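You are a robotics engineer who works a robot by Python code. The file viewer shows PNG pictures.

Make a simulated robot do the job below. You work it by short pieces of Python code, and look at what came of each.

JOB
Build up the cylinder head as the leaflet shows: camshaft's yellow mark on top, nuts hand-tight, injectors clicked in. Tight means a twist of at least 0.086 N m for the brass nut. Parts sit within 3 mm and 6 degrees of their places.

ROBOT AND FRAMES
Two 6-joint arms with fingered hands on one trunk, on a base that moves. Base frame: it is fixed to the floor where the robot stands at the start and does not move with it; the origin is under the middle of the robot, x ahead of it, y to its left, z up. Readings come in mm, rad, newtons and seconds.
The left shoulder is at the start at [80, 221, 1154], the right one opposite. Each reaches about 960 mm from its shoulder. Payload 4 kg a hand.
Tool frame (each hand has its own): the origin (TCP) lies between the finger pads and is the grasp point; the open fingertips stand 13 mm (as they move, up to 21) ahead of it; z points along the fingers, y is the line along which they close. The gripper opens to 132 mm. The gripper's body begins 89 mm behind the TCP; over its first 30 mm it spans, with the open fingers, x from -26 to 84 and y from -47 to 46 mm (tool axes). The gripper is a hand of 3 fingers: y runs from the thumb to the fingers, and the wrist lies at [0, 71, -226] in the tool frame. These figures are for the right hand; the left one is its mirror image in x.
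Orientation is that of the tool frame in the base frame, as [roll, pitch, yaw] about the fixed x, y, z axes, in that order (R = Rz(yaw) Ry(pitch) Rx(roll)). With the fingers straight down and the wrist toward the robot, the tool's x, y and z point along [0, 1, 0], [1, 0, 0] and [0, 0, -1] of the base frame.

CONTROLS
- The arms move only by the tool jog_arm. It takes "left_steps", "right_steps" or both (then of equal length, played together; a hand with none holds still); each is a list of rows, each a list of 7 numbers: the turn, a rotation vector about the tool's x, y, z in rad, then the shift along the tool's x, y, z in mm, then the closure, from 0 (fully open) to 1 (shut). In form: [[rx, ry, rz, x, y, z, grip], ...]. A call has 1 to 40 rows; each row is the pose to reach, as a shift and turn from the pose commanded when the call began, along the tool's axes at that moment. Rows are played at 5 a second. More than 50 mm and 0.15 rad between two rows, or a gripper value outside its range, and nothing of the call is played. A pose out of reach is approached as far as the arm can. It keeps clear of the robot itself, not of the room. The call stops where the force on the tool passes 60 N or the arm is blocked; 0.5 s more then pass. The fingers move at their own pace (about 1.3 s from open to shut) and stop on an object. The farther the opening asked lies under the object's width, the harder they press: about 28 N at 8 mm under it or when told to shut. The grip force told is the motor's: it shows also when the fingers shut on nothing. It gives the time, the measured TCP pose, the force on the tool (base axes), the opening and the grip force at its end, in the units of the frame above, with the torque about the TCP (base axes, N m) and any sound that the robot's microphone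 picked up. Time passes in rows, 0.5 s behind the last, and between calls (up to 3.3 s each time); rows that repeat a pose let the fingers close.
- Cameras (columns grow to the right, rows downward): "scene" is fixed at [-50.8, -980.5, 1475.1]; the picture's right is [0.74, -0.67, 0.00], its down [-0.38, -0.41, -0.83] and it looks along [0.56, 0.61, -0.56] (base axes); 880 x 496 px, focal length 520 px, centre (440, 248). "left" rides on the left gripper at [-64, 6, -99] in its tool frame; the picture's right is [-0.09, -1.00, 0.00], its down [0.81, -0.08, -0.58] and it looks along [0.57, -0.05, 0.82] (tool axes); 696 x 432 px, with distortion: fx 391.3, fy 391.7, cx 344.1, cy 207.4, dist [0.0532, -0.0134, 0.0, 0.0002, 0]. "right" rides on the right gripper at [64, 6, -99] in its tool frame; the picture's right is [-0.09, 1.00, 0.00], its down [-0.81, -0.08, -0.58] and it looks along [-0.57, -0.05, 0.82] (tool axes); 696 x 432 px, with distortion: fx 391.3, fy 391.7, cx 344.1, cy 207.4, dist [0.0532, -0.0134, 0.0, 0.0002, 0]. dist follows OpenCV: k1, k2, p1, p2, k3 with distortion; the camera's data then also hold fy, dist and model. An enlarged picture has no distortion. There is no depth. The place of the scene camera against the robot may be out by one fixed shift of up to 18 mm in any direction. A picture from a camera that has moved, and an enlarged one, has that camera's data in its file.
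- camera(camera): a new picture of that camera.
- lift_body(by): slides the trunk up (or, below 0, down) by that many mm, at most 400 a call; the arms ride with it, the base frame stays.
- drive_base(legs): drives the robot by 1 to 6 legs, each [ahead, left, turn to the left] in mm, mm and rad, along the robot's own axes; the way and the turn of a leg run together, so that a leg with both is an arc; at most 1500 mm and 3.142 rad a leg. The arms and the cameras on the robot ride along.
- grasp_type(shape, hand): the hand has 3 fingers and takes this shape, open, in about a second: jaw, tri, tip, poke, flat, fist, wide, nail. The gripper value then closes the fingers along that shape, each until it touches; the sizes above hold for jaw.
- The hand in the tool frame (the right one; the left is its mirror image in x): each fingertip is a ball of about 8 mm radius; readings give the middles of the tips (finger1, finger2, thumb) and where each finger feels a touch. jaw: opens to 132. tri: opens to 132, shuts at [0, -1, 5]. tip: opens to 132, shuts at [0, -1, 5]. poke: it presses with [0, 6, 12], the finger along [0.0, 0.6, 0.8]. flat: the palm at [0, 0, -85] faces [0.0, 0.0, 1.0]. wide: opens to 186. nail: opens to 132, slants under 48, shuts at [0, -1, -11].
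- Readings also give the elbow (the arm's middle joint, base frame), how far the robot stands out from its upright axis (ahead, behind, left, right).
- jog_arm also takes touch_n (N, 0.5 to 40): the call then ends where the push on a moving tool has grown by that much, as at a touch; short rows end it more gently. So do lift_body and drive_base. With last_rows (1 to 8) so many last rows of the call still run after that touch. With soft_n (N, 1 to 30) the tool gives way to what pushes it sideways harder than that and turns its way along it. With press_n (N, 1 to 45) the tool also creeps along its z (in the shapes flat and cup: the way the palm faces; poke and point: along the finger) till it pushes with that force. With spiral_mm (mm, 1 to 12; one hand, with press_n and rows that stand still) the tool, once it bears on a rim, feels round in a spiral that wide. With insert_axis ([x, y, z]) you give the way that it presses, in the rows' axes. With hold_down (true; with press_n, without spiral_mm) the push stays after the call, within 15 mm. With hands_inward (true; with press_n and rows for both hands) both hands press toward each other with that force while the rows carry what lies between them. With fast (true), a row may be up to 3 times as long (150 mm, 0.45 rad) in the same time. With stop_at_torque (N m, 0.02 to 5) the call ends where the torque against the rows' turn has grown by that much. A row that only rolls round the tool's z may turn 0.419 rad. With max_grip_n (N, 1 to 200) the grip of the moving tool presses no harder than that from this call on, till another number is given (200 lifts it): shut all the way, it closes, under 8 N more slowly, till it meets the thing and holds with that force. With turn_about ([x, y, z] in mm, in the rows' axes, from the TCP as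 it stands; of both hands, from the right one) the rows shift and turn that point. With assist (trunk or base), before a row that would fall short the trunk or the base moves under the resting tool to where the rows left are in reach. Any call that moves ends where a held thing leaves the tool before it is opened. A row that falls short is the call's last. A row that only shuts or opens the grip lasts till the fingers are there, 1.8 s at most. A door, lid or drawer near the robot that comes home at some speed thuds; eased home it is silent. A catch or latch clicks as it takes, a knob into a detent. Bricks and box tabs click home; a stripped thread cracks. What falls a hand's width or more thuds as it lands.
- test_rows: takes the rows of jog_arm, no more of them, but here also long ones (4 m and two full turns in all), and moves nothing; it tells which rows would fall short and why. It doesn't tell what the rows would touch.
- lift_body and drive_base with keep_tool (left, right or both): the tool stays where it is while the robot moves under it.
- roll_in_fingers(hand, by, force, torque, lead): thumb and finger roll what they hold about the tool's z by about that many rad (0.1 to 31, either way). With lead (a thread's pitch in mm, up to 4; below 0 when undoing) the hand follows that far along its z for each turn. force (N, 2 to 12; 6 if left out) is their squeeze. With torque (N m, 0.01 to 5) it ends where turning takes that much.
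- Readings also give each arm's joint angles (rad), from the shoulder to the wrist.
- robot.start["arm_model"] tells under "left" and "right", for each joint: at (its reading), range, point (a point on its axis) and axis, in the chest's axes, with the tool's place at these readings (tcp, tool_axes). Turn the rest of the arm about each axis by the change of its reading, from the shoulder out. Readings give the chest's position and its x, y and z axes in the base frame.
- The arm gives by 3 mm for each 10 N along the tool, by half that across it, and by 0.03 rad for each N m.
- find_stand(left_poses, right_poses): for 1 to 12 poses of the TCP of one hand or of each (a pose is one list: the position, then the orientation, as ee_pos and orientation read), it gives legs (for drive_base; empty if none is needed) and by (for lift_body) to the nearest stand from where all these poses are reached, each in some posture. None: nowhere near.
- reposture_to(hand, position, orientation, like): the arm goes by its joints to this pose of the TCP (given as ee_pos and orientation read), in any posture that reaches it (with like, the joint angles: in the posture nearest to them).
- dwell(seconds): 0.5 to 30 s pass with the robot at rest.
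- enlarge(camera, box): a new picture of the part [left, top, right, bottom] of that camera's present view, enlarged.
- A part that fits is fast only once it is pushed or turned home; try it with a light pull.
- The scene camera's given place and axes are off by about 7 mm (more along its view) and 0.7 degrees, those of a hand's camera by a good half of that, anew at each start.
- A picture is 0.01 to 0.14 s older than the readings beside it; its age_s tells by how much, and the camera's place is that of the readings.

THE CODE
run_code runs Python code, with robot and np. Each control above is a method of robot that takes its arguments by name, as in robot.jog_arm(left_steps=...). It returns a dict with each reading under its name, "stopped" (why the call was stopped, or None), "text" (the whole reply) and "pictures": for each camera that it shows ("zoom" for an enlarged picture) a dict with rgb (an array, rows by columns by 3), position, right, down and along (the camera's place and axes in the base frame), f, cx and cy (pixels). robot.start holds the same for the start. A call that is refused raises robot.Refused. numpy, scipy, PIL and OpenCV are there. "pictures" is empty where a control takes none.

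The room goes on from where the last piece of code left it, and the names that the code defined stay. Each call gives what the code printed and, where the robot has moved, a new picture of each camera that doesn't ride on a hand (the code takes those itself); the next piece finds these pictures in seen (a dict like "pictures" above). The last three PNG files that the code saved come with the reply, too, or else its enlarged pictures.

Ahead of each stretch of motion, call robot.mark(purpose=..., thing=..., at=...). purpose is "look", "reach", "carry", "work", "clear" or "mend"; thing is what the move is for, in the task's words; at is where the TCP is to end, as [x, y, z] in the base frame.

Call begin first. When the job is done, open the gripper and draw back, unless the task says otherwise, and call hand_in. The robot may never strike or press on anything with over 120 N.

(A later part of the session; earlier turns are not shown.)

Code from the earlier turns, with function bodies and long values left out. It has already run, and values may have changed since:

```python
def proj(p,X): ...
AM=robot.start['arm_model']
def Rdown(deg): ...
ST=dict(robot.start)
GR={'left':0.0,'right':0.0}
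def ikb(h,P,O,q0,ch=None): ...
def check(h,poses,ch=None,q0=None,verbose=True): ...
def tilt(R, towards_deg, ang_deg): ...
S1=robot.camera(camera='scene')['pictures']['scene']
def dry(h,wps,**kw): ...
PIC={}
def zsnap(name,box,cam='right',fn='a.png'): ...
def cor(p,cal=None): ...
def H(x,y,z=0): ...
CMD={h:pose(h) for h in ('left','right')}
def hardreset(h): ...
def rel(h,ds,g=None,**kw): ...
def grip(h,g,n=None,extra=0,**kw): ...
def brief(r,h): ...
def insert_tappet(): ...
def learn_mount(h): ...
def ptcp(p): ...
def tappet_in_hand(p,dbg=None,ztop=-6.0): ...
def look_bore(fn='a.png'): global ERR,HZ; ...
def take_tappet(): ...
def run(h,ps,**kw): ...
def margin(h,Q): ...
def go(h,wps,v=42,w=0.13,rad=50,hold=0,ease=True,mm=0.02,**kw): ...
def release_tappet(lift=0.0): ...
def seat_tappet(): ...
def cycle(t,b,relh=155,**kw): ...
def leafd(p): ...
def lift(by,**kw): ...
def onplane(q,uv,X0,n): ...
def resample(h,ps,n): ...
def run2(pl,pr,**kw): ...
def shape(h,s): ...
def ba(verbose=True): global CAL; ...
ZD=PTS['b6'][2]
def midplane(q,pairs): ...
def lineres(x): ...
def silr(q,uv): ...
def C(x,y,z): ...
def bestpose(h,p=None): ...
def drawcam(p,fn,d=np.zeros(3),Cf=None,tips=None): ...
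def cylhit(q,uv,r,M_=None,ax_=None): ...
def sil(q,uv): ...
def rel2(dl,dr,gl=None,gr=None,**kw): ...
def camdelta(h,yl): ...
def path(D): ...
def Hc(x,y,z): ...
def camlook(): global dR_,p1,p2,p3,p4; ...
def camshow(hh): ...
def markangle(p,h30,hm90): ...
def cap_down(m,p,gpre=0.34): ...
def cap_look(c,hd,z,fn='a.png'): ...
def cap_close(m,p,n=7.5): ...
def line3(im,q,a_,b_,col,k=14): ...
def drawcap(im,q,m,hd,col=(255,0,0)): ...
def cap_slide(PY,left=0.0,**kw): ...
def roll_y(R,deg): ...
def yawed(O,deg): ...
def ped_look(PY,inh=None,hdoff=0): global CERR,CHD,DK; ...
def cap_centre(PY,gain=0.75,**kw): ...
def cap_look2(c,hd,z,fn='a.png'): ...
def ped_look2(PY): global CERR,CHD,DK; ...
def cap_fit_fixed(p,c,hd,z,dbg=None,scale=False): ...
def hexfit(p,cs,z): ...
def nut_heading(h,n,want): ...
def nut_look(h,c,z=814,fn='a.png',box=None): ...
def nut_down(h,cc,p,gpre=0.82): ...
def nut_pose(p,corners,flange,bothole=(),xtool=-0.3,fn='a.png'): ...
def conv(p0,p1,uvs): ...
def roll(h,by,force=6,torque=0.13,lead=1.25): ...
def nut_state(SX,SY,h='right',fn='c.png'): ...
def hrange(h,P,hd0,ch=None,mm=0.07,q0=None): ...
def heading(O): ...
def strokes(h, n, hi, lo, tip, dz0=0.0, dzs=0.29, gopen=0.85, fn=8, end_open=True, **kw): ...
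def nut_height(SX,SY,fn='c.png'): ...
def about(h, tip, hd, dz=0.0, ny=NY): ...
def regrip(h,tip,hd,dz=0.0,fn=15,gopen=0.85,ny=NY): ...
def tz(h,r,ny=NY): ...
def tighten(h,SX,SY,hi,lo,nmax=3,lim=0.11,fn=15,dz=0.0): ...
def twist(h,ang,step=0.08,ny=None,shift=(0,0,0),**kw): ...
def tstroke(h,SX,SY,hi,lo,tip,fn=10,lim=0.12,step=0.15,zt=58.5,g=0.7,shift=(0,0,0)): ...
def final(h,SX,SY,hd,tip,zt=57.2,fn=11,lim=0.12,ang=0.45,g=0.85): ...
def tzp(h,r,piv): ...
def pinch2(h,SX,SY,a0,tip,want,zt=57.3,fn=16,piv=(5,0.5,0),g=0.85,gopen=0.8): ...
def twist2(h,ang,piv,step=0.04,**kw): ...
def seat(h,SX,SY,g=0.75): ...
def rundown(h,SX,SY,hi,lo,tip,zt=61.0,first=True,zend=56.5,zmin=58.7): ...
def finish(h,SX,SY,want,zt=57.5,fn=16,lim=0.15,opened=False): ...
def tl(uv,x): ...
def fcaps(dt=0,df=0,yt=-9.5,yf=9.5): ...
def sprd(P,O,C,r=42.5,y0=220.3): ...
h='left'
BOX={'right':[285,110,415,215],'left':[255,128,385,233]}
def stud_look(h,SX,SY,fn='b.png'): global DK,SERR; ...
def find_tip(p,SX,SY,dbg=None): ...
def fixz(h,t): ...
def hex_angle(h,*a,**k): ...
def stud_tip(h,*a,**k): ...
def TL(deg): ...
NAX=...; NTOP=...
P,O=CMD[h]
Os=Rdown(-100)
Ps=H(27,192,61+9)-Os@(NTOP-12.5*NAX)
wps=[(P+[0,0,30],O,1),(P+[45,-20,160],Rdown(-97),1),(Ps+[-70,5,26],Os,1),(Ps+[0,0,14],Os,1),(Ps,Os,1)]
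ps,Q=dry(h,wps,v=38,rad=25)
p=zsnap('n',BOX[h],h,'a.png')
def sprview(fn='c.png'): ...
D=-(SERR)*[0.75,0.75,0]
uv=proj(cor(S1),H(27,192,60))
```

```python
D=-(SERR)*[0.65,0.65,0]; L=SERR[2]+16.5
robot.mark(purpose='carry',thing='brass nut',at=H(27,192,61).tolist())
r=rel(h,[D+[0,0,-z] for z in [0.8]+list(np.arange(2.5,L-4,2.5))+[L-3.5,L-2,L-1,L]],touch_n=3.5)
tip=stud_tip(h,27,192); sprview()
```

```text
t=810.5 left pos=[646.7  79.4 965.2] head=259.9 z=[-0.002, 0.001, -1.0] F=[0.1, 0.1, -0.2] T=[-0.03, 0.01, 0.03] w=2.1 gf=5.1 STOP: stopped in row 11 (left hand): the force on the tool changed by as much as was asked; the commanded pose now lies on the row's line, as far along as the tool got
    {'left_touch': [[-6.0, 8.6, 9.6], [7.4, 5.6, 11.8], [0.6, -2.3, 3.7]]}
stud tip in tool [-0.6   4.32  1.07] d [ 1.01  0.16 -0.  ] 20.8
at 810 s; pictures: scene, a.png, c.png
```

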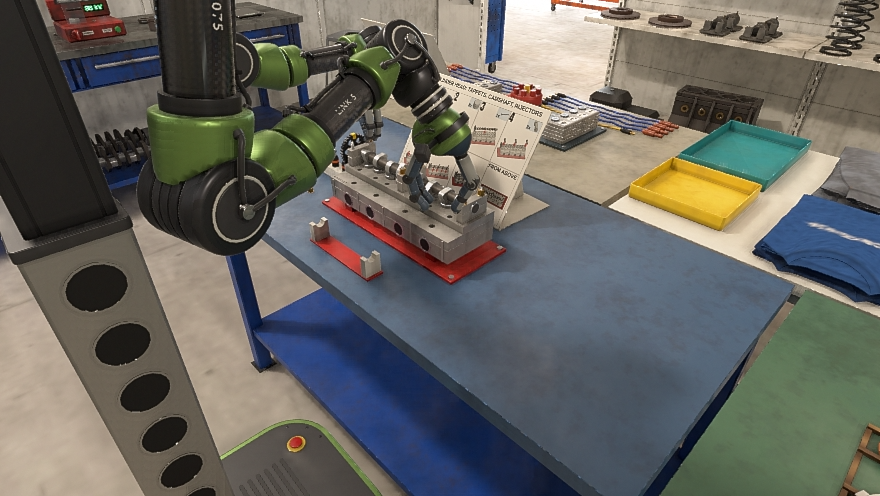

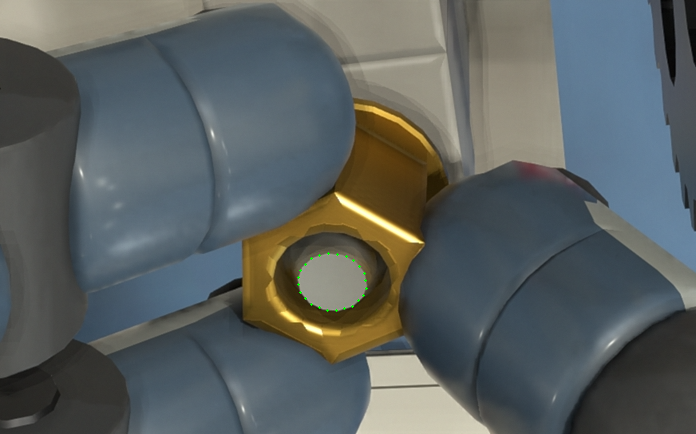

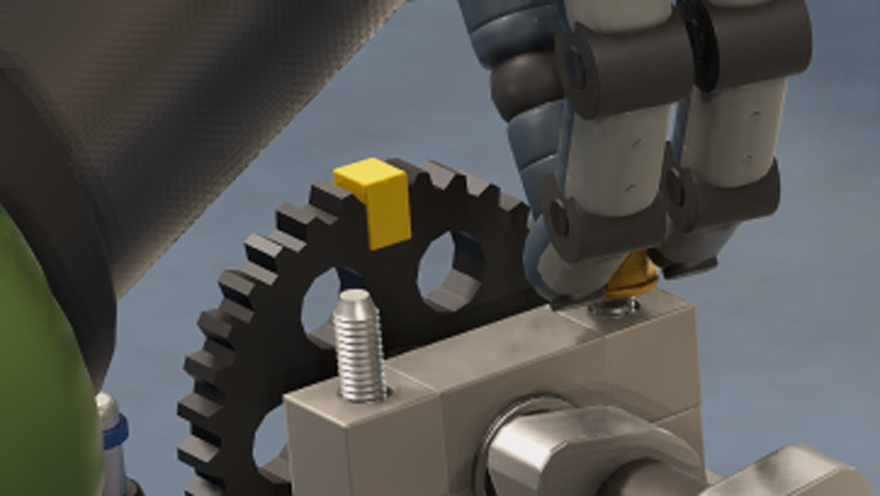

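```python
PY=2.2; GO=0.885
def spose(ax,hd,z,tl_,px=0.0,py=PY):
    # tool pose with the stud axis through tool (px,py) at grip depth, that point 4 mm under height z
    O=TL(tl_)@Rdown(hd); return np.array([ax[0],ax[1],ZD+z-4])-O@np.array([px,py,4.]),O
def axis(h,tip,g=0.6,px=0.0,py=PY):
    Pc,Oc=CMD[h]; t=np.array(tip,float); X=Pc+Oc@t; Y=Pc+Oc@np.array([px,py,4.]); return (g*X+(1-g)*Y)[:2]
def plan3(h,ax,n,hi,lo,z,dzs,tl_,bump=5,end_open=True,first_tl=None):
    Pc,Oc=CMD[h]; cur=lo+((heading(Oc)-lo+90)%360-90); zc=(Pc+Oc@[0,PY,4])[2]+4-ZD; tc=np.degrees(np.arcsin(Oc[:,2]@(H(0,1)-H(0,0)))); ps=[]; held=GR[h]>0.97
    for k in range(n):
        if not(k==0 and held):
            m=int(np.ceil(abs(hi-cur)/22.5))
            for f in np.linspace(0,1,m+1)[1:]:
                ps.append((*spose(ax,cur+(hi-cur)*f,zc+(z-zc)*f+bump*np.sin(np.pi*f)**0.7*(f<1),tc+(tl_-tc)*f),GO))
            cur,zc,tc=hi,z,tl_; ps+=[ps[-1],(*ps[-1][:2],1.0)]; z-=dzs
        m=int(np.ceil(abs(cur-lo)/21))+1; wt=np.ones(m); wt[0]=0.6; wt[-1]=0.35; fr=np.cumsum(wt)/wt.sum()
        ps+=[(*spose(ax,cur+(lo-cur)*f,zc,tc),1.0) for f in fr]; cur=lo
        if k<n-1 or end_open: ps.append((*ps[-1][:2],GO))
    return ps
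def sprclear(ps,ax,SX,SY=192,py=PY):
    off=np.r_[H(SX,SY)[:2]-ax,0]; out=[]
    for P,O,g in ps:
        C=fcaps(yt=py-13.6,yf=py+6.5) if g>0.97 else fcaps(dt=66*(1-g)+9-9.5,df=66*(1-g)+8.5-9.5)
        out.append(float(sprd(P+off,O,C)[0]))
    return out
ax=axis(h,tip,0.5); print(ax,H(27,192))
ps=plan3(h,ax,3,-50,-158,62.3,0.4,5); print(len(ps),sprclear(ps,ax,27)); e,Q=check(h,ps); print(margin(h,Q))
for z in (60.5,59.5):
    print(z,sprclear([(*spose(ax,hd,z,5),g) for hd in (-50,-62,-74,-86) for g in (GO,1)],ax,27))
```

```text
[645.87  76.24] [645.21  76.15 902.99]
35 [7.7, 11.9, 12.4, 11.2, 13.6, 12.7, 7.7, 3.7, 1.7, 2.5, 2.5, 5.7, 4.5, 4.5, 6.3, 9.2, 12.6, 12.3, 11.1, 13.6, 13.2, 8.2, 4.0, 1.9, 2.4, 2.4, 5.6, 4.3, 4.3, 6.1, 9.1, 12.5, 12.3, 11.1, 13.6]
left rows 35 ikerr 0.0 qmin [-0.02  0.12  1.   -0.78 -1.9  -2.83] qmax [ 0.12  0.45  1.48 -0.2  -0.93 -0.94] low elbow [ 241.    2. 1215.]
[1.75 1.28 0.97 2.08 0.11 0.18]
60.5 [1.8, 4.7, 0.0, 3.6, -0.4, 3.4, 0.4, 4.1]
59.5 [1.4, 4.0, -0.4, 3.1, -0.8, 2.8, -0.0, 3.6]
at 810 s; pictures: none, as the robot has not moved
```

```python
def markshift(fn='c.png'):
    p=sprview(fn); m=(p['rgb'][...,0].astype(int)+p['rgb'][...,1]-2*p['rgb'][...,2]>170)&(p['rgb'][...,1]>0.68*p['rgb'][...,0]); m[:,470:]=0; m[:,:260]=0; m[275:]=0; m[:130]=0
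    yy,xx=np.nonzero(m); o=(int(m.sum()),round(float(xx.mean()),1),round(float(yy.mean()),1)) if m.sum() else None; print('mark',o); return o
markshift()
ps=plan3(h,ax,3,-49,-158,62.6,0.4,5,bump=9); print(min(sprclear(ps,ax,27)))
robot.mark(purpose='work',thing='brass nut',at=H(27,192,61).tolist())
r=run(h,ps,fast=True,max_grip_n=7)
a0,zt,tip=hex_angle(h,27,192,60); markshift()
```

```text
mark (15077, 358.2, 179.0)
2.7
t=820.2 left pos=[648.4  76.3 965. ] head=201.7 z=[0.002, 0.085, -0.996] F=[1.3, -1.7, -0.6] T=[-0.02, 0.0, -0.01] w=13.9 gf=0.0 
    {'left_touch': [None, [5.3, 6.9, 4.7], None]}
flat normal 41.0 top z 59.6 score 44.2 20.6 tip [-0.29  3.32  1.15] d [ 3.   -0.87 -0.  ]
mark (9571, 326.7, 179.2)
at 820 s; pictures: scene, a.png, c.png
```

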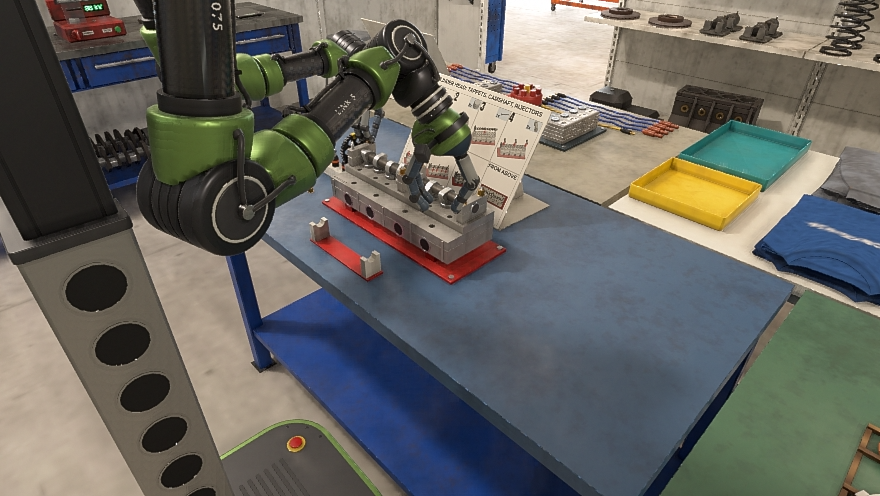

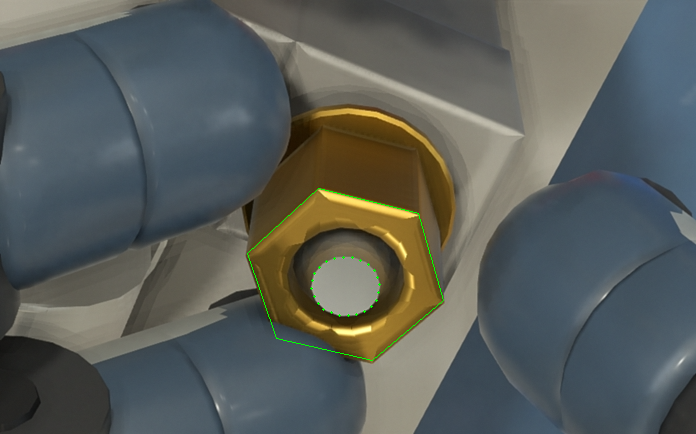

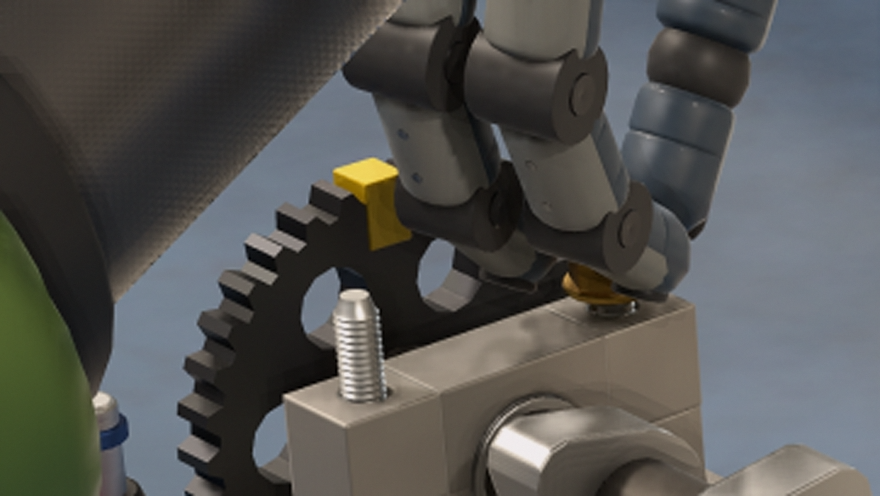

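```python
def markshift(fn='c.png'):
    p=sprview(fn); a=p['rgb'].astype(int); m=(a[...,0]>170)&(a[...,1]>150)&(a[...,2]<110); m[:,470:]=0; m[:,:260]=0; m[230:]=0; m[:130]=0
    yy,xx=np.nonzero(m); o=(int(m.sum()),int(xx.min()),int(yy.min())) if m.sum() else None; print('mark',o); return o
markshift()
ax=axis(h,tip,0.7); ps=plan3(h,ax,2,-49,-158,61.9,0.3,5,bump=9); print(len(ps),min(sprclear(ps,ax,27)))
r=run(h,ps,fast=True,max_grip_n=7)
a0,zt,tip=hex_angle(h,27,192,zt-0.8); markshift()
def plan4(h,ax,n,hi,lo,z,dzs,tl_,go_=0.875):
    Pc,Oc=CMD[h]; cur=lo+((heading(Oc)-lo+90)%360-90); zc=(Pc+Oc@[0,PY,4])[2]+4-ZD; tc=np.degrees(np.arcsin(Oc[:,2]@(H(0,1)-H(0,0)))); ps=[]
    for k in range(n):
        m=max(1,int(np.ceil(abs(hi-cur)/22.5)))
        for f in np.linspace(0,1,m+1)[1:]: ps.append((*spose(ax,cur+(hi-cur)*f,zc+(z-zc)*f,tc+(tl_-tc)*f),go_))
        cur,zc,tc=hi,z,tl_; ps+=[(*ps[-1][:2],1.0)]; z-=dzs
        ps+=[(*spose(ax,cur+(lo-cur)*f,zc,tc),1.0) for f in (0.25,0.6,0.92,1,1)]; cur=lo
        ps.append((*ps[-1][:2],go_))
    return ps
for hi in (-100,-96,-90):
  for z in (61,59): ps=plan4(h,ax,1,hi,-160,z,0,4); print(hi,z,len(ps),sprclear(ps,ax,27))
```

```text
mark (977, 333, 158)
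30 2.4
t=829.2 left pos=[648.9  76.5 964.8] head=202.1 z=[-0.003, 0.088, -0.996] F=[0.3, 0.1, -0.6] T=[0.02, 0.01, 0.03] w=14.0 gf=0.1 
flat normal 24.0 top z 59.0 score 62.9 18.9 tip [-0.32  3.84  0.89] d [ 3.86 -1.34 -0.  ]
mark (999, 333, 159)
-100 61 10 [12.0, 6.4, 1.9, 5.9, 8.5, 12.7, 11.6, 10.8, 10.8, 13.2]
-100 59 10 [11.8, 5.9, 1.2, 5.0, 7.8, 12.3, 11.6, 10.8, 10.8, 13.2]
-96 61 10 [11.6, 5.7, 1.2, 5.3, 7.9, 12.4, 11.7, 10.8, 10.8, 13.2]
-96 59 10 [11.4, 5.2, 0.4, 4.4, 7.2, 12.0, 11.7, 10.8, 10.8, 13.2]
-90 61 11 [12.8, 7.7, 3.4, 0.3, 4.5, 7.1, 11.9, 11.8, 10.8, 10.8, 13.2]
-90 59 11 [12.6, 7.3, 2.9, -0.5, 3.5, 6.3, 11.4, 11.8, 10.8, 10.8, 13.2]
at 829 s; pictures: scene, a.png, c.png
```

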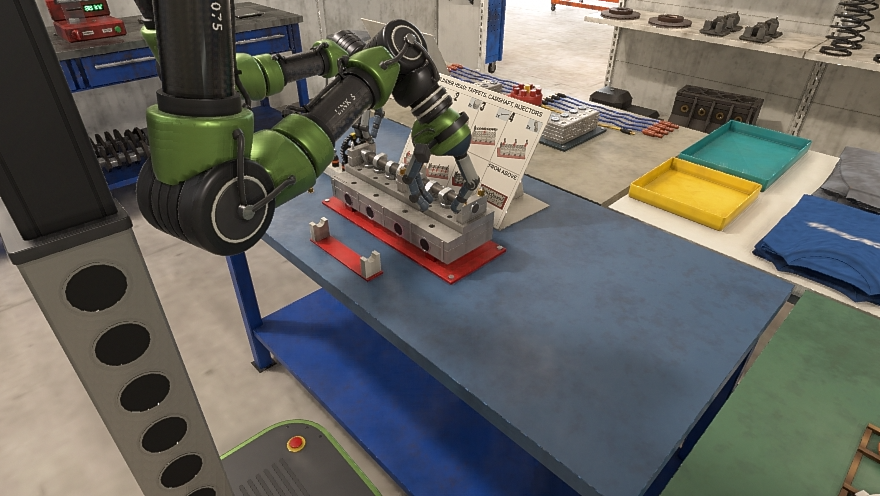

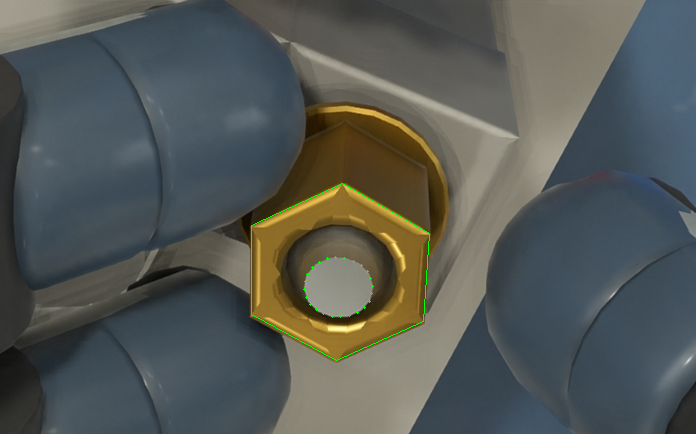

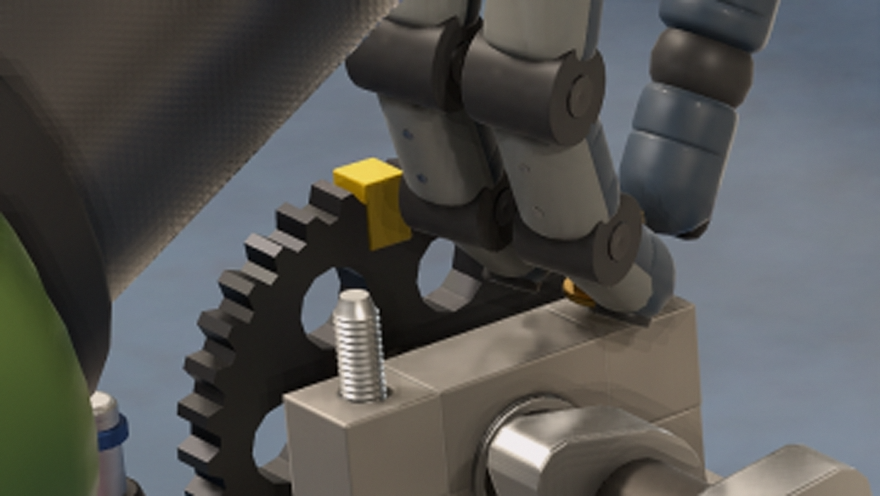

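```python
PY=1.5
def spose(ax,hd,z,tl_,px=0.0,py=None):
    O=TL(tl_)@Rdown(hd); return np.array([ax[0],ax[1],ZD+z-4])-O@np.array([px,PY if py is None else py,4.]),O
def axis(h,tip,g=0.6,px=0.0,py=None):
    Pc,Oc=CMD[h]; X=Pc+Oc@np.array(tip,float); Y=Pc+Oc@np.array([px,PY if py is None else py,4.]); return (g*X+(1-g)*Y)[:2]
def run3(h,SX,hi,lo,zt,tip,zend,nmax=9,tl_=5,up=3.3,bump=9):
    a0=None
    for it in range(nmax):
        if zt<=zend: break
        n=2 if zt>zend+0.45 else 1; z=max(zt+up-0.2,59.3); ax=axis(h,tip,0.7)
        ps=plan3(h,ax,n,hi,lo,z,min(0.4,z-59.3),tl_,bump=bump); cl=min(sprclear(ps,ax,SX,py=PY)); print('n',n,'z',round(z,1),'clear',cl,'ax',(ax-H(SX,192)[:2]).round(1))
        e,Q=check(h,ps,verbose=False); assert e<1 and margin(h,Q).min()>0.03 and cl>1.0
        r=run(h,ps,fast=True,max_grip_n=7)
        if r.get('stopped'): break
        z0=zt; a0,zt,tip=hex_angle(h,SX,192,zt-0.42*n); m=markshift()
        if abs(tip[0])>3 or abs(tip[1]-PY)>3.2 or z0-zt<0.1*n-0.25 or m is None or abs(m[1]-333)>3: print('check'); break
    return a0,zt,tip
a0,zt,tip=run3(h,27,-46,-158,zt,tip,56.3,nmax=2)
```

```text
n 2 z 62.1 clear 3.6 ax [-0.2 -0.6]
t=837.5 left pos=[646.6  76.7 965.5] head=202.0 z=[-0.005, 0.088, -0.996] F=[0.4, 0.2, 0.2] T=[-0.01, -0.02, -0.02] w=16.9 gf=0.1 
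flat normal 34.0 top z 58.2 score 60.7 16.2 tip [0.86 1.25 1.75] d [ 2.34 -0.33 -0.  ]
mark (879, 333, 158)
n 2 z 61.3 clear 3.3 ax [ 0.1 -0.7]
t=845.9 left pos=[646.7  73.2 963.6] head=201.9 z=[-0.002, 0.087, -0.996] F=[-0.2, -0.1, -0.1] T=[0.02, 0.01, 0.02] w=14.3 gf=0.1 
flat normal 25.0 top z 57.4 score 63.5 19.8 tip [-0.63  0.94  0.55] d [ 2.15 -1.81 -0.  ]
mark (942, 333, 158)
at 846 s; pictures: scene, a.png, c.png
```

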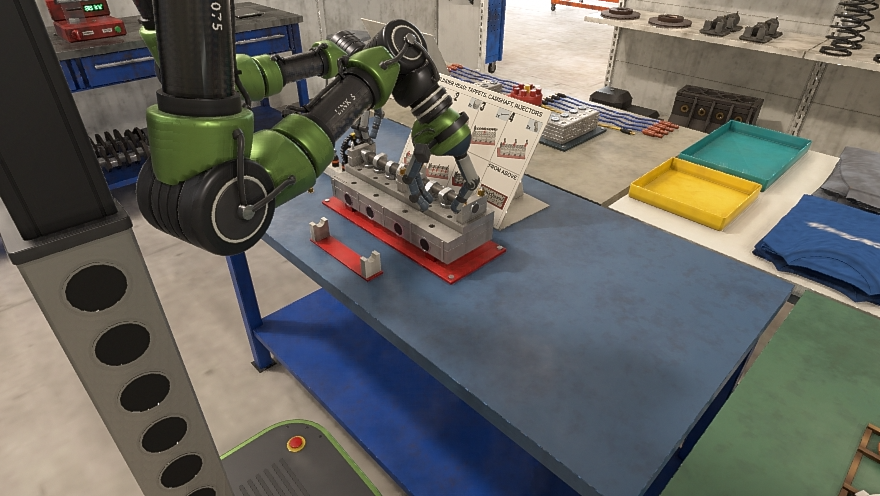

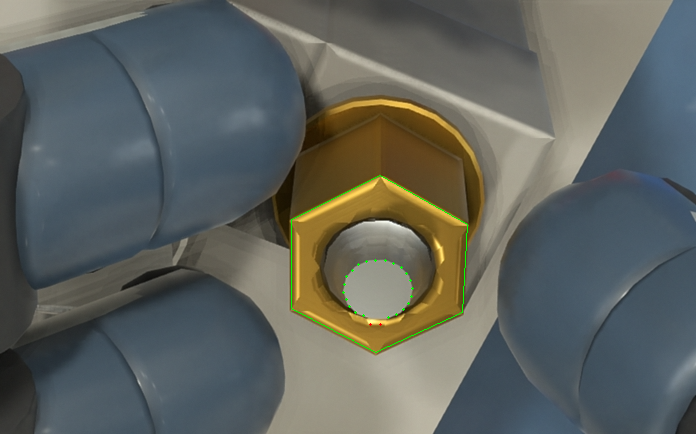

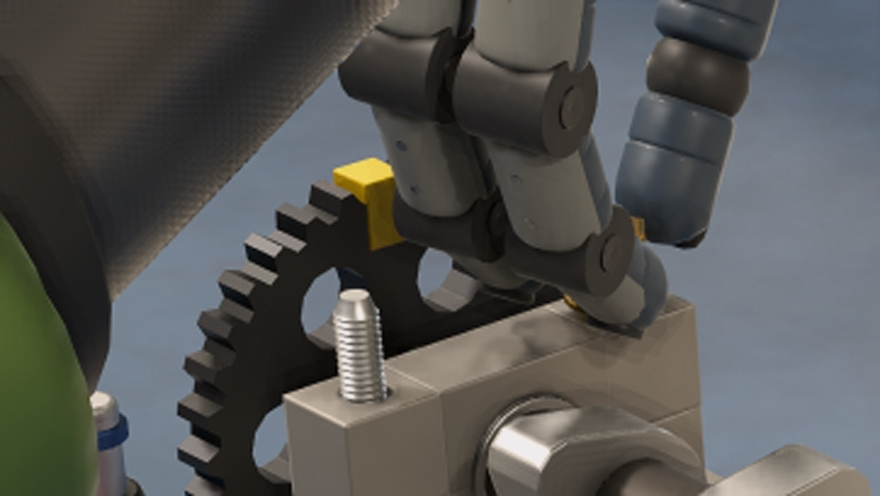

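```python
a0,zt,tip=run3(h,27,-46,-158,zt,tip,56.15,nmax=3)
```

```text
n 2 z 60.5 clear 2.9 ax [ 0.2 -0.9]
t=854.7 left pos=[646.4  76.9 962.7] head=202.2 z=[-0.005, 0.087, -0.996] F=[-0.6, 0.6, 0.2] T=[-0.03, -0.02, 0.01] w=13.9 gf=0.0 
flat normal 30.0 top z 56.6 score 57.3 20.3 tip [1.16 1.88 0.22] d [ 3.87 -2.29 -0.  ]
mark (901, 333, 158)
n 1 z 59.7 clear 2.7 ax [-0.  -1.3]
t=859.0 left pos=[646.6  75.8 962.5] head=202.2 z=[-0.003, 0.09, -0.996] F=[0.4, 0.4, -0.2] T=[0.02, -0.01, 0.01] w=14.5 gf=0.0 
flat normal 33.0 top z 56.3 score 61.1 19.1 tip [ 0.17  1.07 -1.57] d [ 3.64 -0.96 -0.  ]
mark (862, 333, 159)
n 1 z 59.4 clear 2.6 ax [ 0.4 -1.5]
t=863.4 left pos=[646.3  75.7 962.9] head=202.1 z=[-0.001, 0.084, -0.996] F=[-0.3, 0.6, -1.5] T=[-0.05, 0.0, 0.03] w=16.4 gf=0.0 
flat normal 33.0 top z 55.9 score 59.3 20.5 tip [-0.4   0.84 -2.14] d [ 3.32  0.24 -0.  ]
mark (867, 333, 158)
at 863 s; pictures: scene, a.png, c.png
```

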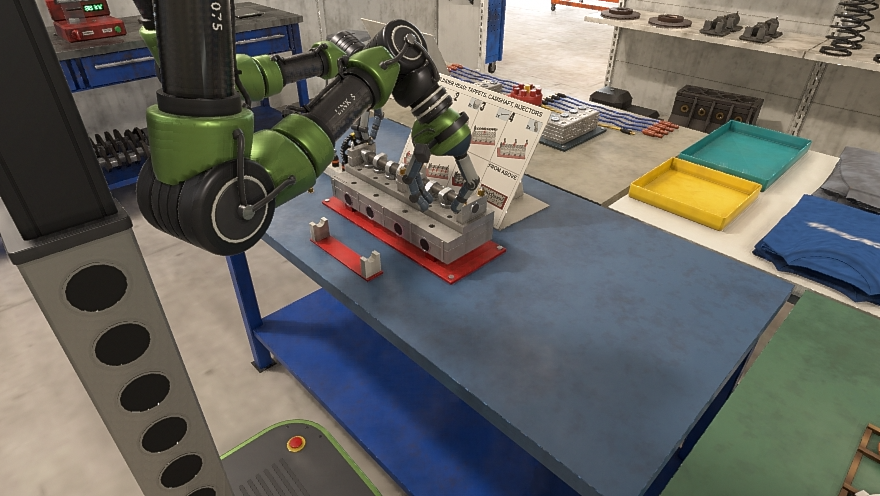

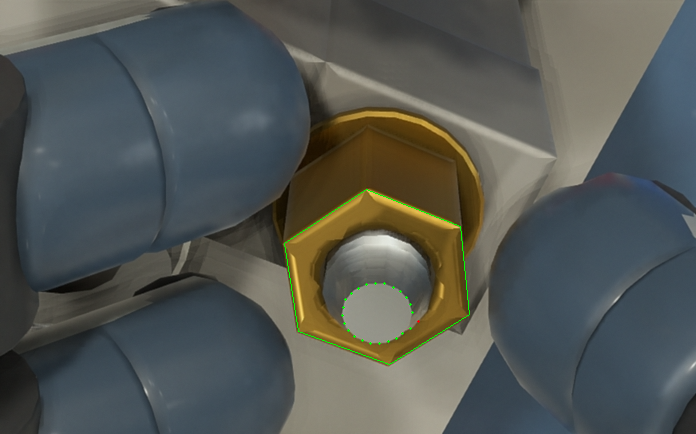

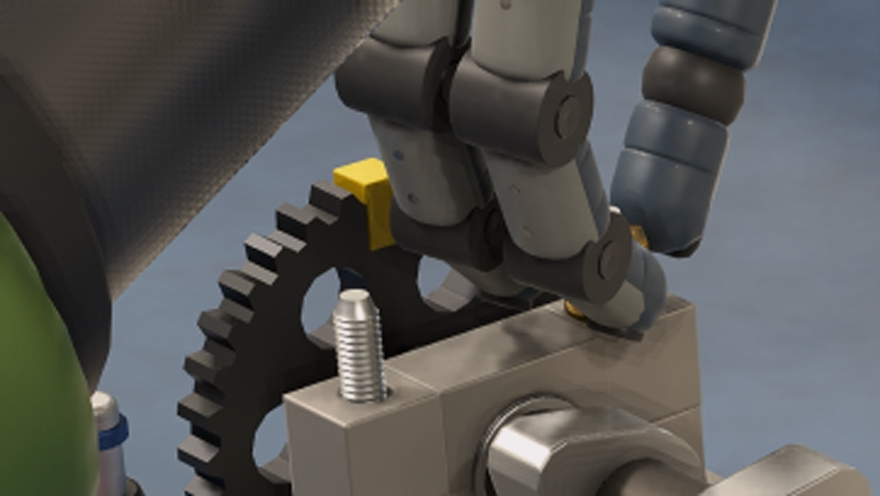

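```python
def tstroke3(h,SX,hi,lo,tip,z=59.3,tl_=5,g=0.6,lim=0.06,step=0.13,bump=9):
    ax=axis(h,tip,g); Pc,Oc=CMD[h]; held=GR[h]>0.97; GR[h]=GO
    ps=plan3(h,ax,1,hi,lo,z,0,tl_,bump=bump); cl=min(sprclear(ps,ax,SX,py=PY)); k=[i for i,p_ in enumerate(ps) if p_[2]==1.0][0]
    ps=([(Pc,Oc,GO)] if held else [])+ps[:k+1]; assert cl>1.0
    r=run(h,ps,fast=True,max_grip_n=7); t0=tzp(h,r,(0,PY,0))
    if r.get('stopped'): return r
    r=twist2(h,np.radians(hi-lo),(0,PY,0),step=step,stop_at_torque=lim); print('  clear',cl,'Tz before',round(t0,3)); markshift(); return r
r=tstroke3(h,27,-46,-158,tip); tip=stud_tip(h,27,192)
```

```text
t=865.8 left pos=[644.7  74.5 963.7] head=313.8 z=[-0.008, 0.091, -0.996] F=[-0.3, -0.28, 0.1] T=[0.03, 0.0, -0.01] w=6.0 gf=5.2 
    {'left_touch': [[-6.4, 4.7, 6.3], [4.9, 5.8, 4.8], [1.5, -6.4, 5.1]]}
t=869.5 left pos=[647.   75.4 963.1] head=201.9 z=[-0.005, 0.086, -0.996] F=[-1.3, 1.5, 1.5] T=[0.02, 0.0, 0.03] w=4.5 gf=7.2 
    {'left_touch': [[-6.9, 6.8, 5.8], [6.8, 6.8, 4.7], [-1.9, -5.1, 6.2]]}
Tz 0.033 [[-12.0, 9.6, 4.7], [11.6, 6.1, 3.4], [-0.2, -12.2, 4.4]]
  clear 2.5 Tz before -0.009
mark (1001, 333, 159)
stud tip in tool [-1.43  2.05 -1.37] d [ 1.99 -1.45 -0.  ] 19.9
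at 870 s; pictures: scene, c.png, a.png
```

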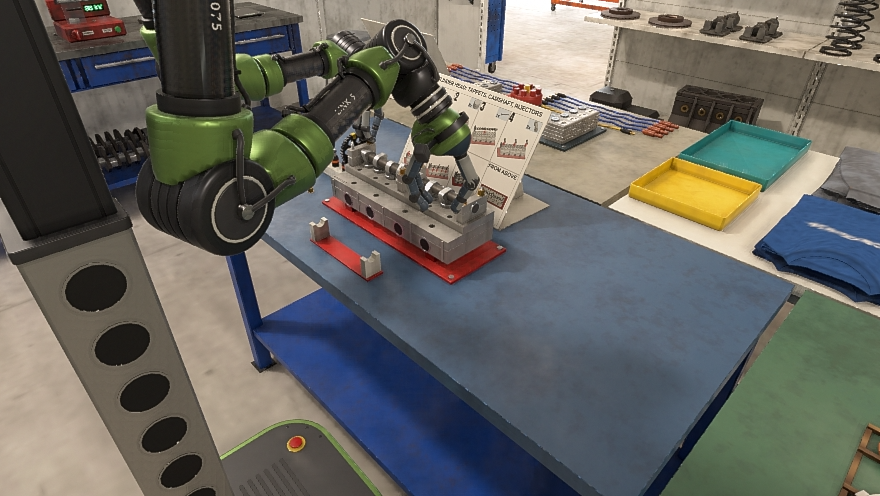

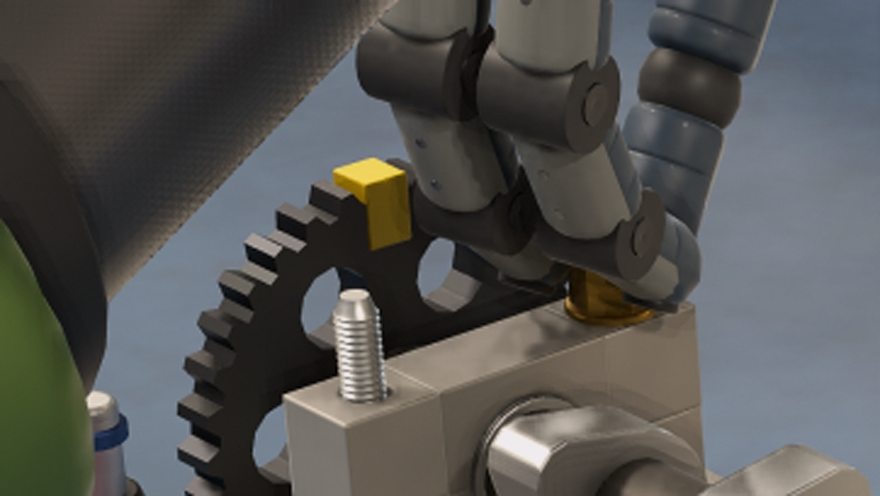

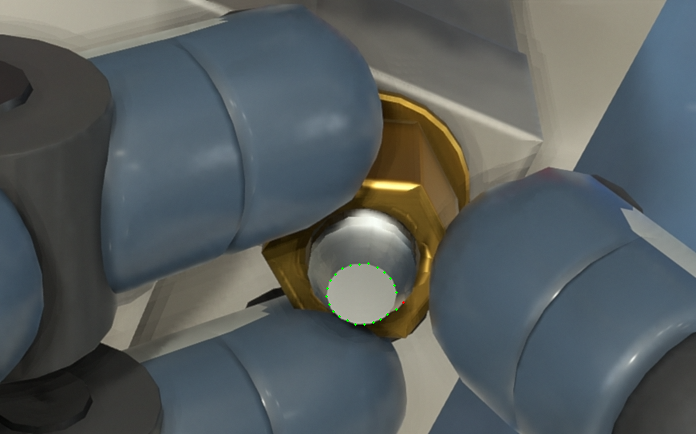

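```python
r=rel(h,[[0,0,0]],[0.86])
a0,zt,tip=hex_angle(h,27,192,55.7)
def pclear(SX,hd,z,tl_,px=5,py=2,g=0.86):
    P,O=spose(H(SX,192),hd,z,tl_,px,py); dy=np.sqrt(13**2-px**2); df=np.sqrt(13**2-(12-abs(px))**2)
    return float(sprd(P,O,fcaps(yt=py-dy,yf=py+df))[0]),float(sprd(P,O,fcaps(dt=66*(1-g)+9-9.5,df=66*(1-g)+8.5-9.5))[0])
for hd in range(-160,-40,10): print(hd,pclear(27,hd,57.5,0),pclear(-27,hd,57.5,0),pclear(-27,hd,57.8,4),'| -5:',pclear(-27,hd,57.5,0,-5))
print('aligned',[(a0-21.5-60*k) for k in range(1,4)])
```

```text
t=870.9 left pos=[647.6  75.7 962.8] head=201.9 z=[-0.005, 0.084, -0.996] F=[-0.38, 0.07, 0.86] T=[-0.02, -0.01, 0.01] w=20.1 gf=0.0 
flat normal 52.0 top z 55.4 score 39.5 19.7 tip [-0.65  2.   -0.67] d [ 3.89 -1.31 -0.  ]
-160 (6.8, 7.9) (7.8, 5.8) (9.3, 7.4) | -5: (17.0, 15.1)
-150 (10.3, 9.2) (4.4, 1.4) (6.2, 3.3) | -5: (12.6, 9.9)
-140 (8.5, 5.9) (1.9, -1.9) (3.8, 0.3) | -5: (8.5, 5.0)
-130 (6.6, 3.0) (0.3, -3.7) (2.4, -2.0) | -5: (5.0, 0.8)
-120 (4.7, 0.4) (0.0, -5.0) (2.2, -3.3) | -5: (2.5, -2.3)
-110 (3.0, -1.8) (0.9, -5.0) (2.6, -3.4) | -5: (0.7, -3.7)
-100 (1.6, -3.7) (2.0, -3.9) (3.6, -2.5) | -5: (-0.0, -4.8)
-90 (0.8, -4.8) (3.7, -1.9) (5.2, -0.8) | -5: (0.6, -5.0)
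-80 (0.1, -5.2) (5.9, 0.6) (7.2, 1.6) | -5: (1.2, -4.2)
-70 (0.2, -4.6) (8.4, 3.6) (9.4, 4.3) | -5: (2.3, -2.7)
-60 (1.5, -3.2) (11.0, 6.8) (11.9, 7.3) | -5: (3.8, -0.7)
-50 (3.6, -0.9) (13.7, 10.1) (14.3, 10.6) | -5: (5.6, 1.8)
aligned [np.float64(-29.5), np.float64(-89.5), np.float64(-149.5)]
at 871 s; pictures: scene, a.png
```

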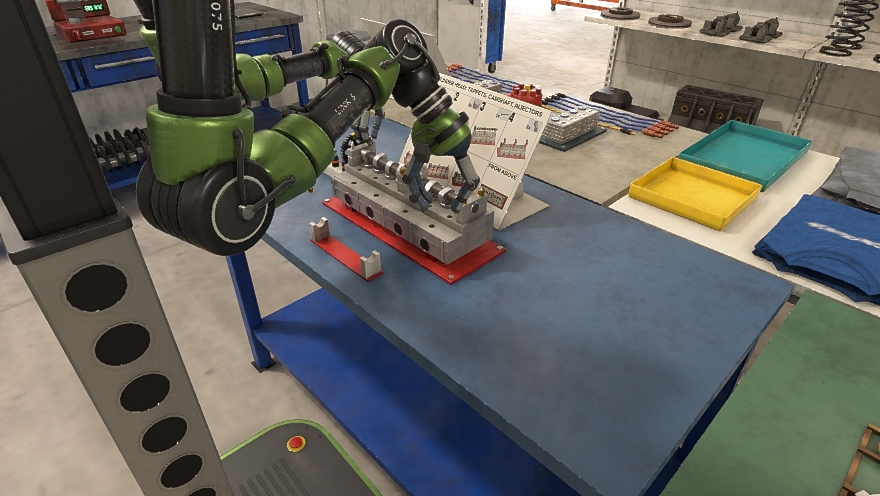

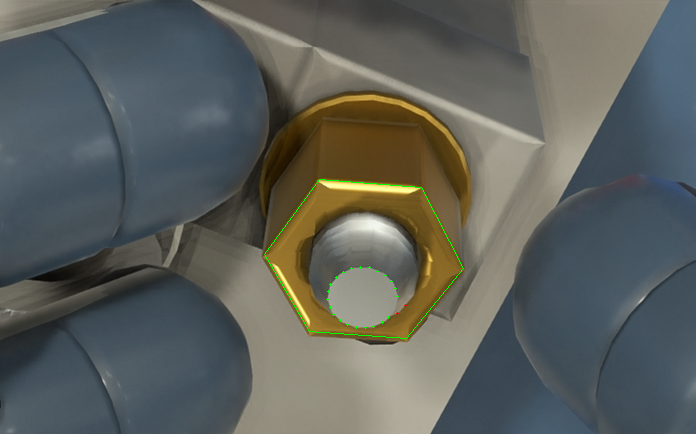

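```python
for hd in (-97,-100,-104,-110,-122): print(hd,[pclear(27,hd,z,tl_,-5,py,g) for z,tl_,py,g in ((57.5,0,2,0.86),(57.5,0,1,0.88),(57.8,3,1,0.88))])
q=np.array(ST['left_joint angles'])
for tl_ in (0,5,8):
    print(tl_,[(hd,round(float(margin(h,ikb(h,*spose(H(27,192),hd,58,tl_,5,2),q)[0][None]).min()),2)) for hd in (-160,-166,-170,-174)])
```

```text
-97 [(6.4, 1.2), (6.4, 2.7), (7.3, 3.5)]
-100 [(7.1, 2.1), (7.1, 3.6), (8.0, 4.3)]
-104 [(8.1, 3.3), (8.1, 4.7), (8.9, 5.4)]
-110 [(9.7, 5.2), (9.7, 6.5), (10.4, 7.0)]
-122 [(12.9, 9.1), (12.9, 10.2), (13.4, 10.5)]
0 [(-160, 0.11), (-166, 0.0), (-170, 0.0), (-174, 0.0)]
5 [(-160, 0.17), (-166, 0.02), (-170, 0.0), (-174, 0.0)]
8 [(-160, 0.21), (-166, 0.06), (-170, 0.0), (-174, 0.0)]
at 871 s; pictures: none, as the robot has not moved
```

```python
def finish3(h,SX,hd,tip,px,py=1.0,z=57.5,tl_=0,fn=18,lim=0.14,g=0.875,bump=0,ang=0.42):
    Pc,Oc=CMD[h]; ax=axis(h,tip,0.85,py=PY); cur=hd+((heading(Oc)-hd+180)%360-180); zc=(Pc+Oc@[0,PY,4])[2]+4-ZD; tc=np.degrees(np.arcsin(Oc[:,2]@(H(0,1)-H(0,0))))
    m=max(3,int(np.ceil(abs(hd-cur)/16))); ps=[(*spose(ax,cur+(hd-cur)*f,zc+(z-zc)*f+bump*np.sin(np.pi*f)**0.7*(f<1),tc+(tl_-tc)*f,px*f,PY+(py-PY)*f),g) for f in np.linspace(0,1,m+1)[1:]]
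    cl=sprclear(ps,ax,SX); print('clear',cl); assert min(cl)>1
    robot.mark(purpose='work',thing='brass nut',at=H(SX,192,z).tolist())
    r=run(h,ps+[ps[-1]],fast=True)
    a0,z_,tip=hex_angle(h,SX,192,55.6)
    if not(abs(tip[0]-px)<2.0 and abs(tip[1]-py)<3): print('off'); return tip,None
    r=grip(h,1.0,fn,extra=1); piv=(tip[0],tip[1]+1.0,0); print('Tz0',round(tzp(h,r,piv),3))
    r=twist2(h,ang,piv,stop_at_torque=lim)
    zsnap('n3z',BOX[h],h,'b.png'); markshift(); return tip,r
tip,r=finish3(h,27,-101,tip,-5)
```

```text
clear [14.0, 10.6, 7.3, 3.6]
t=872.5 left pos=[650.1  75.5 959.6] head=258.8 z=[0.0, 0.001, -1.0] F=[-0.4, 0.0, -0.4] T=[-0.02, -0.01, 0.01] w=16.2 gf=0.1 
flat normal 53.0 top z 55.8 score 69.2 18.8 tip [-4.37  0.75 -4.91] d [ 0.66 -0.42 -0.  ]
t=873.9 left pos=[649.1  77.3 960.4] head=258.8 z=[-0.002, 0.001, -1.0] F=[0.25, 0.59, 0.16] T=[-0.04, -0.02, -0.01] w=3.5 gf=16.0 
    {'left_touch': [[-9.0, 7.4, 6.0], None, [-3.2, -5.1, 4.7]]}
[[-12.0, 11.8, 5.3], [12.3, 0.7, 1.7], [-0.3, -10.6, 4.3]]
Tz0 -0.008
t=877.5 left pos=[647.7  76.4 959.6] head=234.8 z=[-0.003, -0.002, -1.0] F=[-1.4, 5.8, 0.0] T=[-0.03, 0.08, 0.05] w=3.3 gf=17.8 
    {'left_touch': [[-6.7, 9.1, 8.8], None, [0.2, -4.2, 3.0]]}
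Tz 0.073 [[-11.6, 11.0, 5.7], [12.7, -3.3, 0.6], [0.3, -10.3, 2.8]]
mark (1010, 333, 159)
at 877 s; pictures: scene, a.png, b.png, c.png
```

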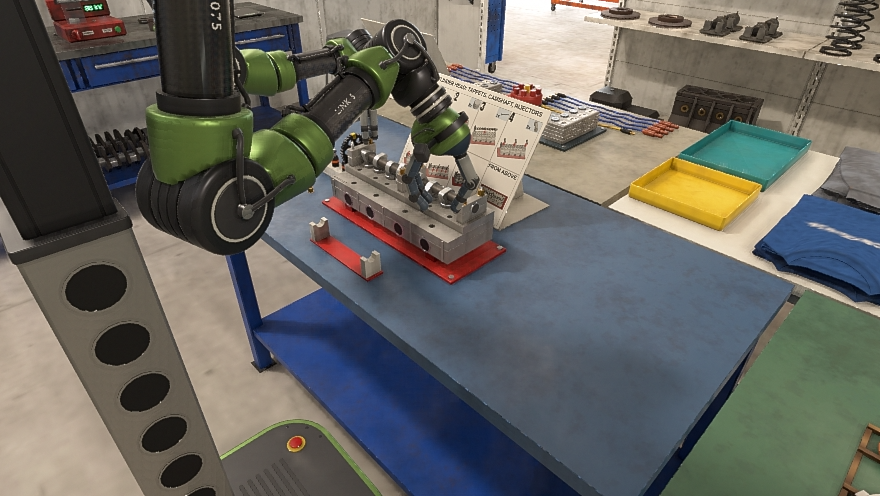

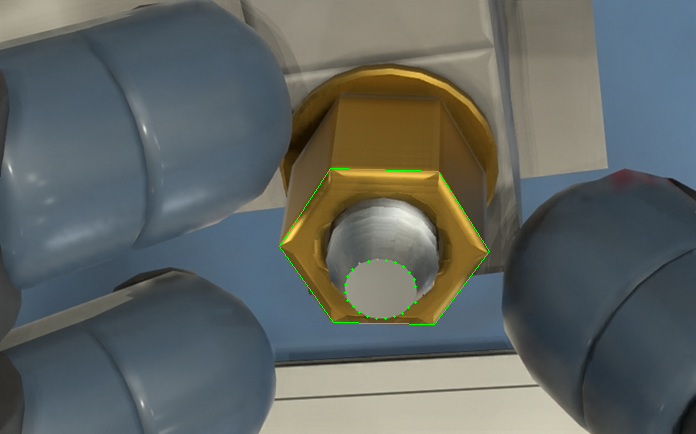

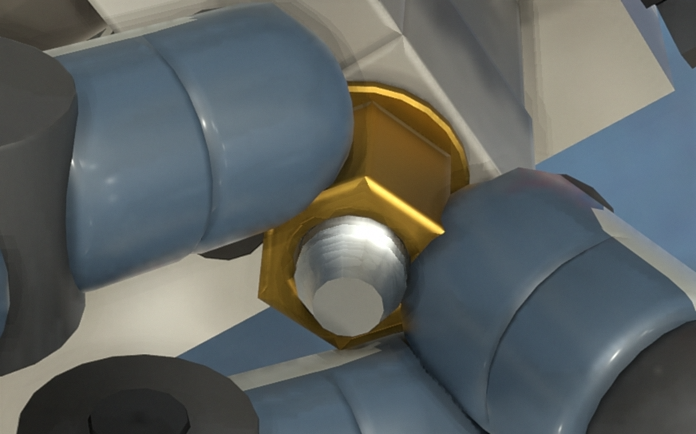

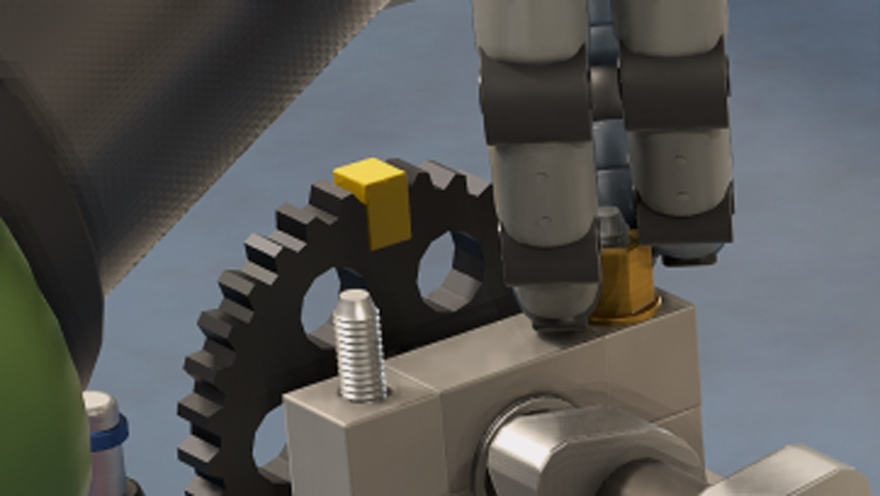

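```python
q=np.array(ST['left_joint angles']); print(AM['left']['range'])
for to in range(0,360,45):
    out=[]
    for hd in (-164,-168,-171):
        O=tilt(Rdown(hd),to,5); P=H(27,192,54)-O@[5,2,4]; qq,e=ikb(h,P,O,q); out.append((round(float(margin(h,qq[None]).min()),2),round(float(e),1)))
    print(to,out)
```

```text
[[-1.8675, 1.8675], [-1.15192, 2.16421], [0.0, 0.0], [0.03491, 2.56563], [-2.86234, 2.86234], [-2.00713, 2.00713], [-3.00197, 3.00197]]
0 [(0.02, 0.0), (0.0, 9.4), (0.0, 18.0)]
45 [(0.07, 0.0), (0.0, 4.5), (0.0, 13.2)]
90 [(0.08, 0.0), (0.0, 3.1), (0.0, 12.0)]
135 [(0.05, 0.0), (0.0, 5.8), (0.0, 14.9)]
180 [(0.01, 0.0), (0.0, 10.5), (0.0, 19.7)]
225 [(0.0, 2.5), (0.0, 14.7), (0.0, 23.9)]
270 [(0.0, 4.5), (0.0, 16.5), (0.0, 25.5)]
315 [(0.0, 2.9), (0.0, 14.5), (0.0, 23.3)]
at 877 s; pictures: none, as the robot has not moved
```

```python
r=rel(h,[[0,0,0]],[0.85]); a0,zt,tip=hex_angle(h,27,192,55.7)
def finish3(h,SX,hd,tip,px,py=1.0,z=57.5,tl_=0,fn=18,lim=0.14,g=0.875,bump=0,ang=0.42):
    Pc,Oc=CMD[h]; t0=np.array([tip[0],tip[1],4.]); ax=(Pc+Oc@np.array(tip))[:2]; cur=hd+((heading(Oc)-hd+180)%360-180); zc=(Pc+Oc@t0)[2]+4-ZD; tc=np.degrees(np.arcsin(Oc[:,2]@(H(0,1)-H(0,0))))
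    m=max(3,int(np.ceil(abs(hd-cur)/16))); ps=[(*spose(ax,cur+(hd-cur)*f,zc+(z-zc)*f+bump*np.sin(np.pi*f)**0.7*(f<1),tc+(tl_-tc)*f,tip[0]+(px-tip[0])*f*0.9,tip[1]+(py-tip[1])*f*0.9),g) for f in np.linspace(0,1,m+1)[1:]]
    cl=sprclear(ps,ax,SX); print('clear',cl); assert min(cl)>1
    robot.mark(purpose='work',thing='brass nut',at=H(SX,192,z).tolist())
    r=run(h,ps+[ps[-1]],fast=True)
    a0,z_,tip=hex_angle(h,SX,192,55.6)
    if not(abs(tip[0]-px)<2.0 and abs(tip[1]-py)<3): print('off'); return tip,None
    r=grip(h,1.0,fn,extra=1); piv=(tip[0],tip[1]+1.0,0); print('Tz0',round(tzp(h,r,piv),3),ST.get(h+" joints allow a turn about the tool's z of"))
    r=twist2(h,ang,piv,stop_at_torque=lim)
    zsnap('n3z',BOX[h],h,'b.png'); markshift(); return tip,r
tip,r=finish3(h,27,-148,tip,5,py=2,z=57.7,tl_=4,fn=20,g=0.85,ang=np.radians(17))
```

```text
t=879.9 left pos=[648.   76.  959.9] head=234.8 z=[-0.003, -0.0, -1.0] F=[-0.51, 0.74, 0.12] T=[0.01, 0.0, 0.01] w=20.7 gf=0.1 
flat normal 52.0 top z 55.7 score 59.5 17.0 tip [-3.03  2.8  -4.53] d [ 2.24  0.76 -0.  ]
clear [8.3, 9.0, 9.7]
t=880.9 left pos=[647.4  77.6 962.3] head=211.7 z=[-0.001, 0.072, -0.997] F=[0.0, 0.2, 0.3] T=[0.07, 0.03, 0.01] w=20.6 gf=0.0 
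flat normal 52.0 top z 55.7 score 44.1 21.9 tip [ 1.32  2.25 -1.65] d [ 3.82 -0.44 -0.  ]
off
at 881 s; pictures: scene, a.png
```

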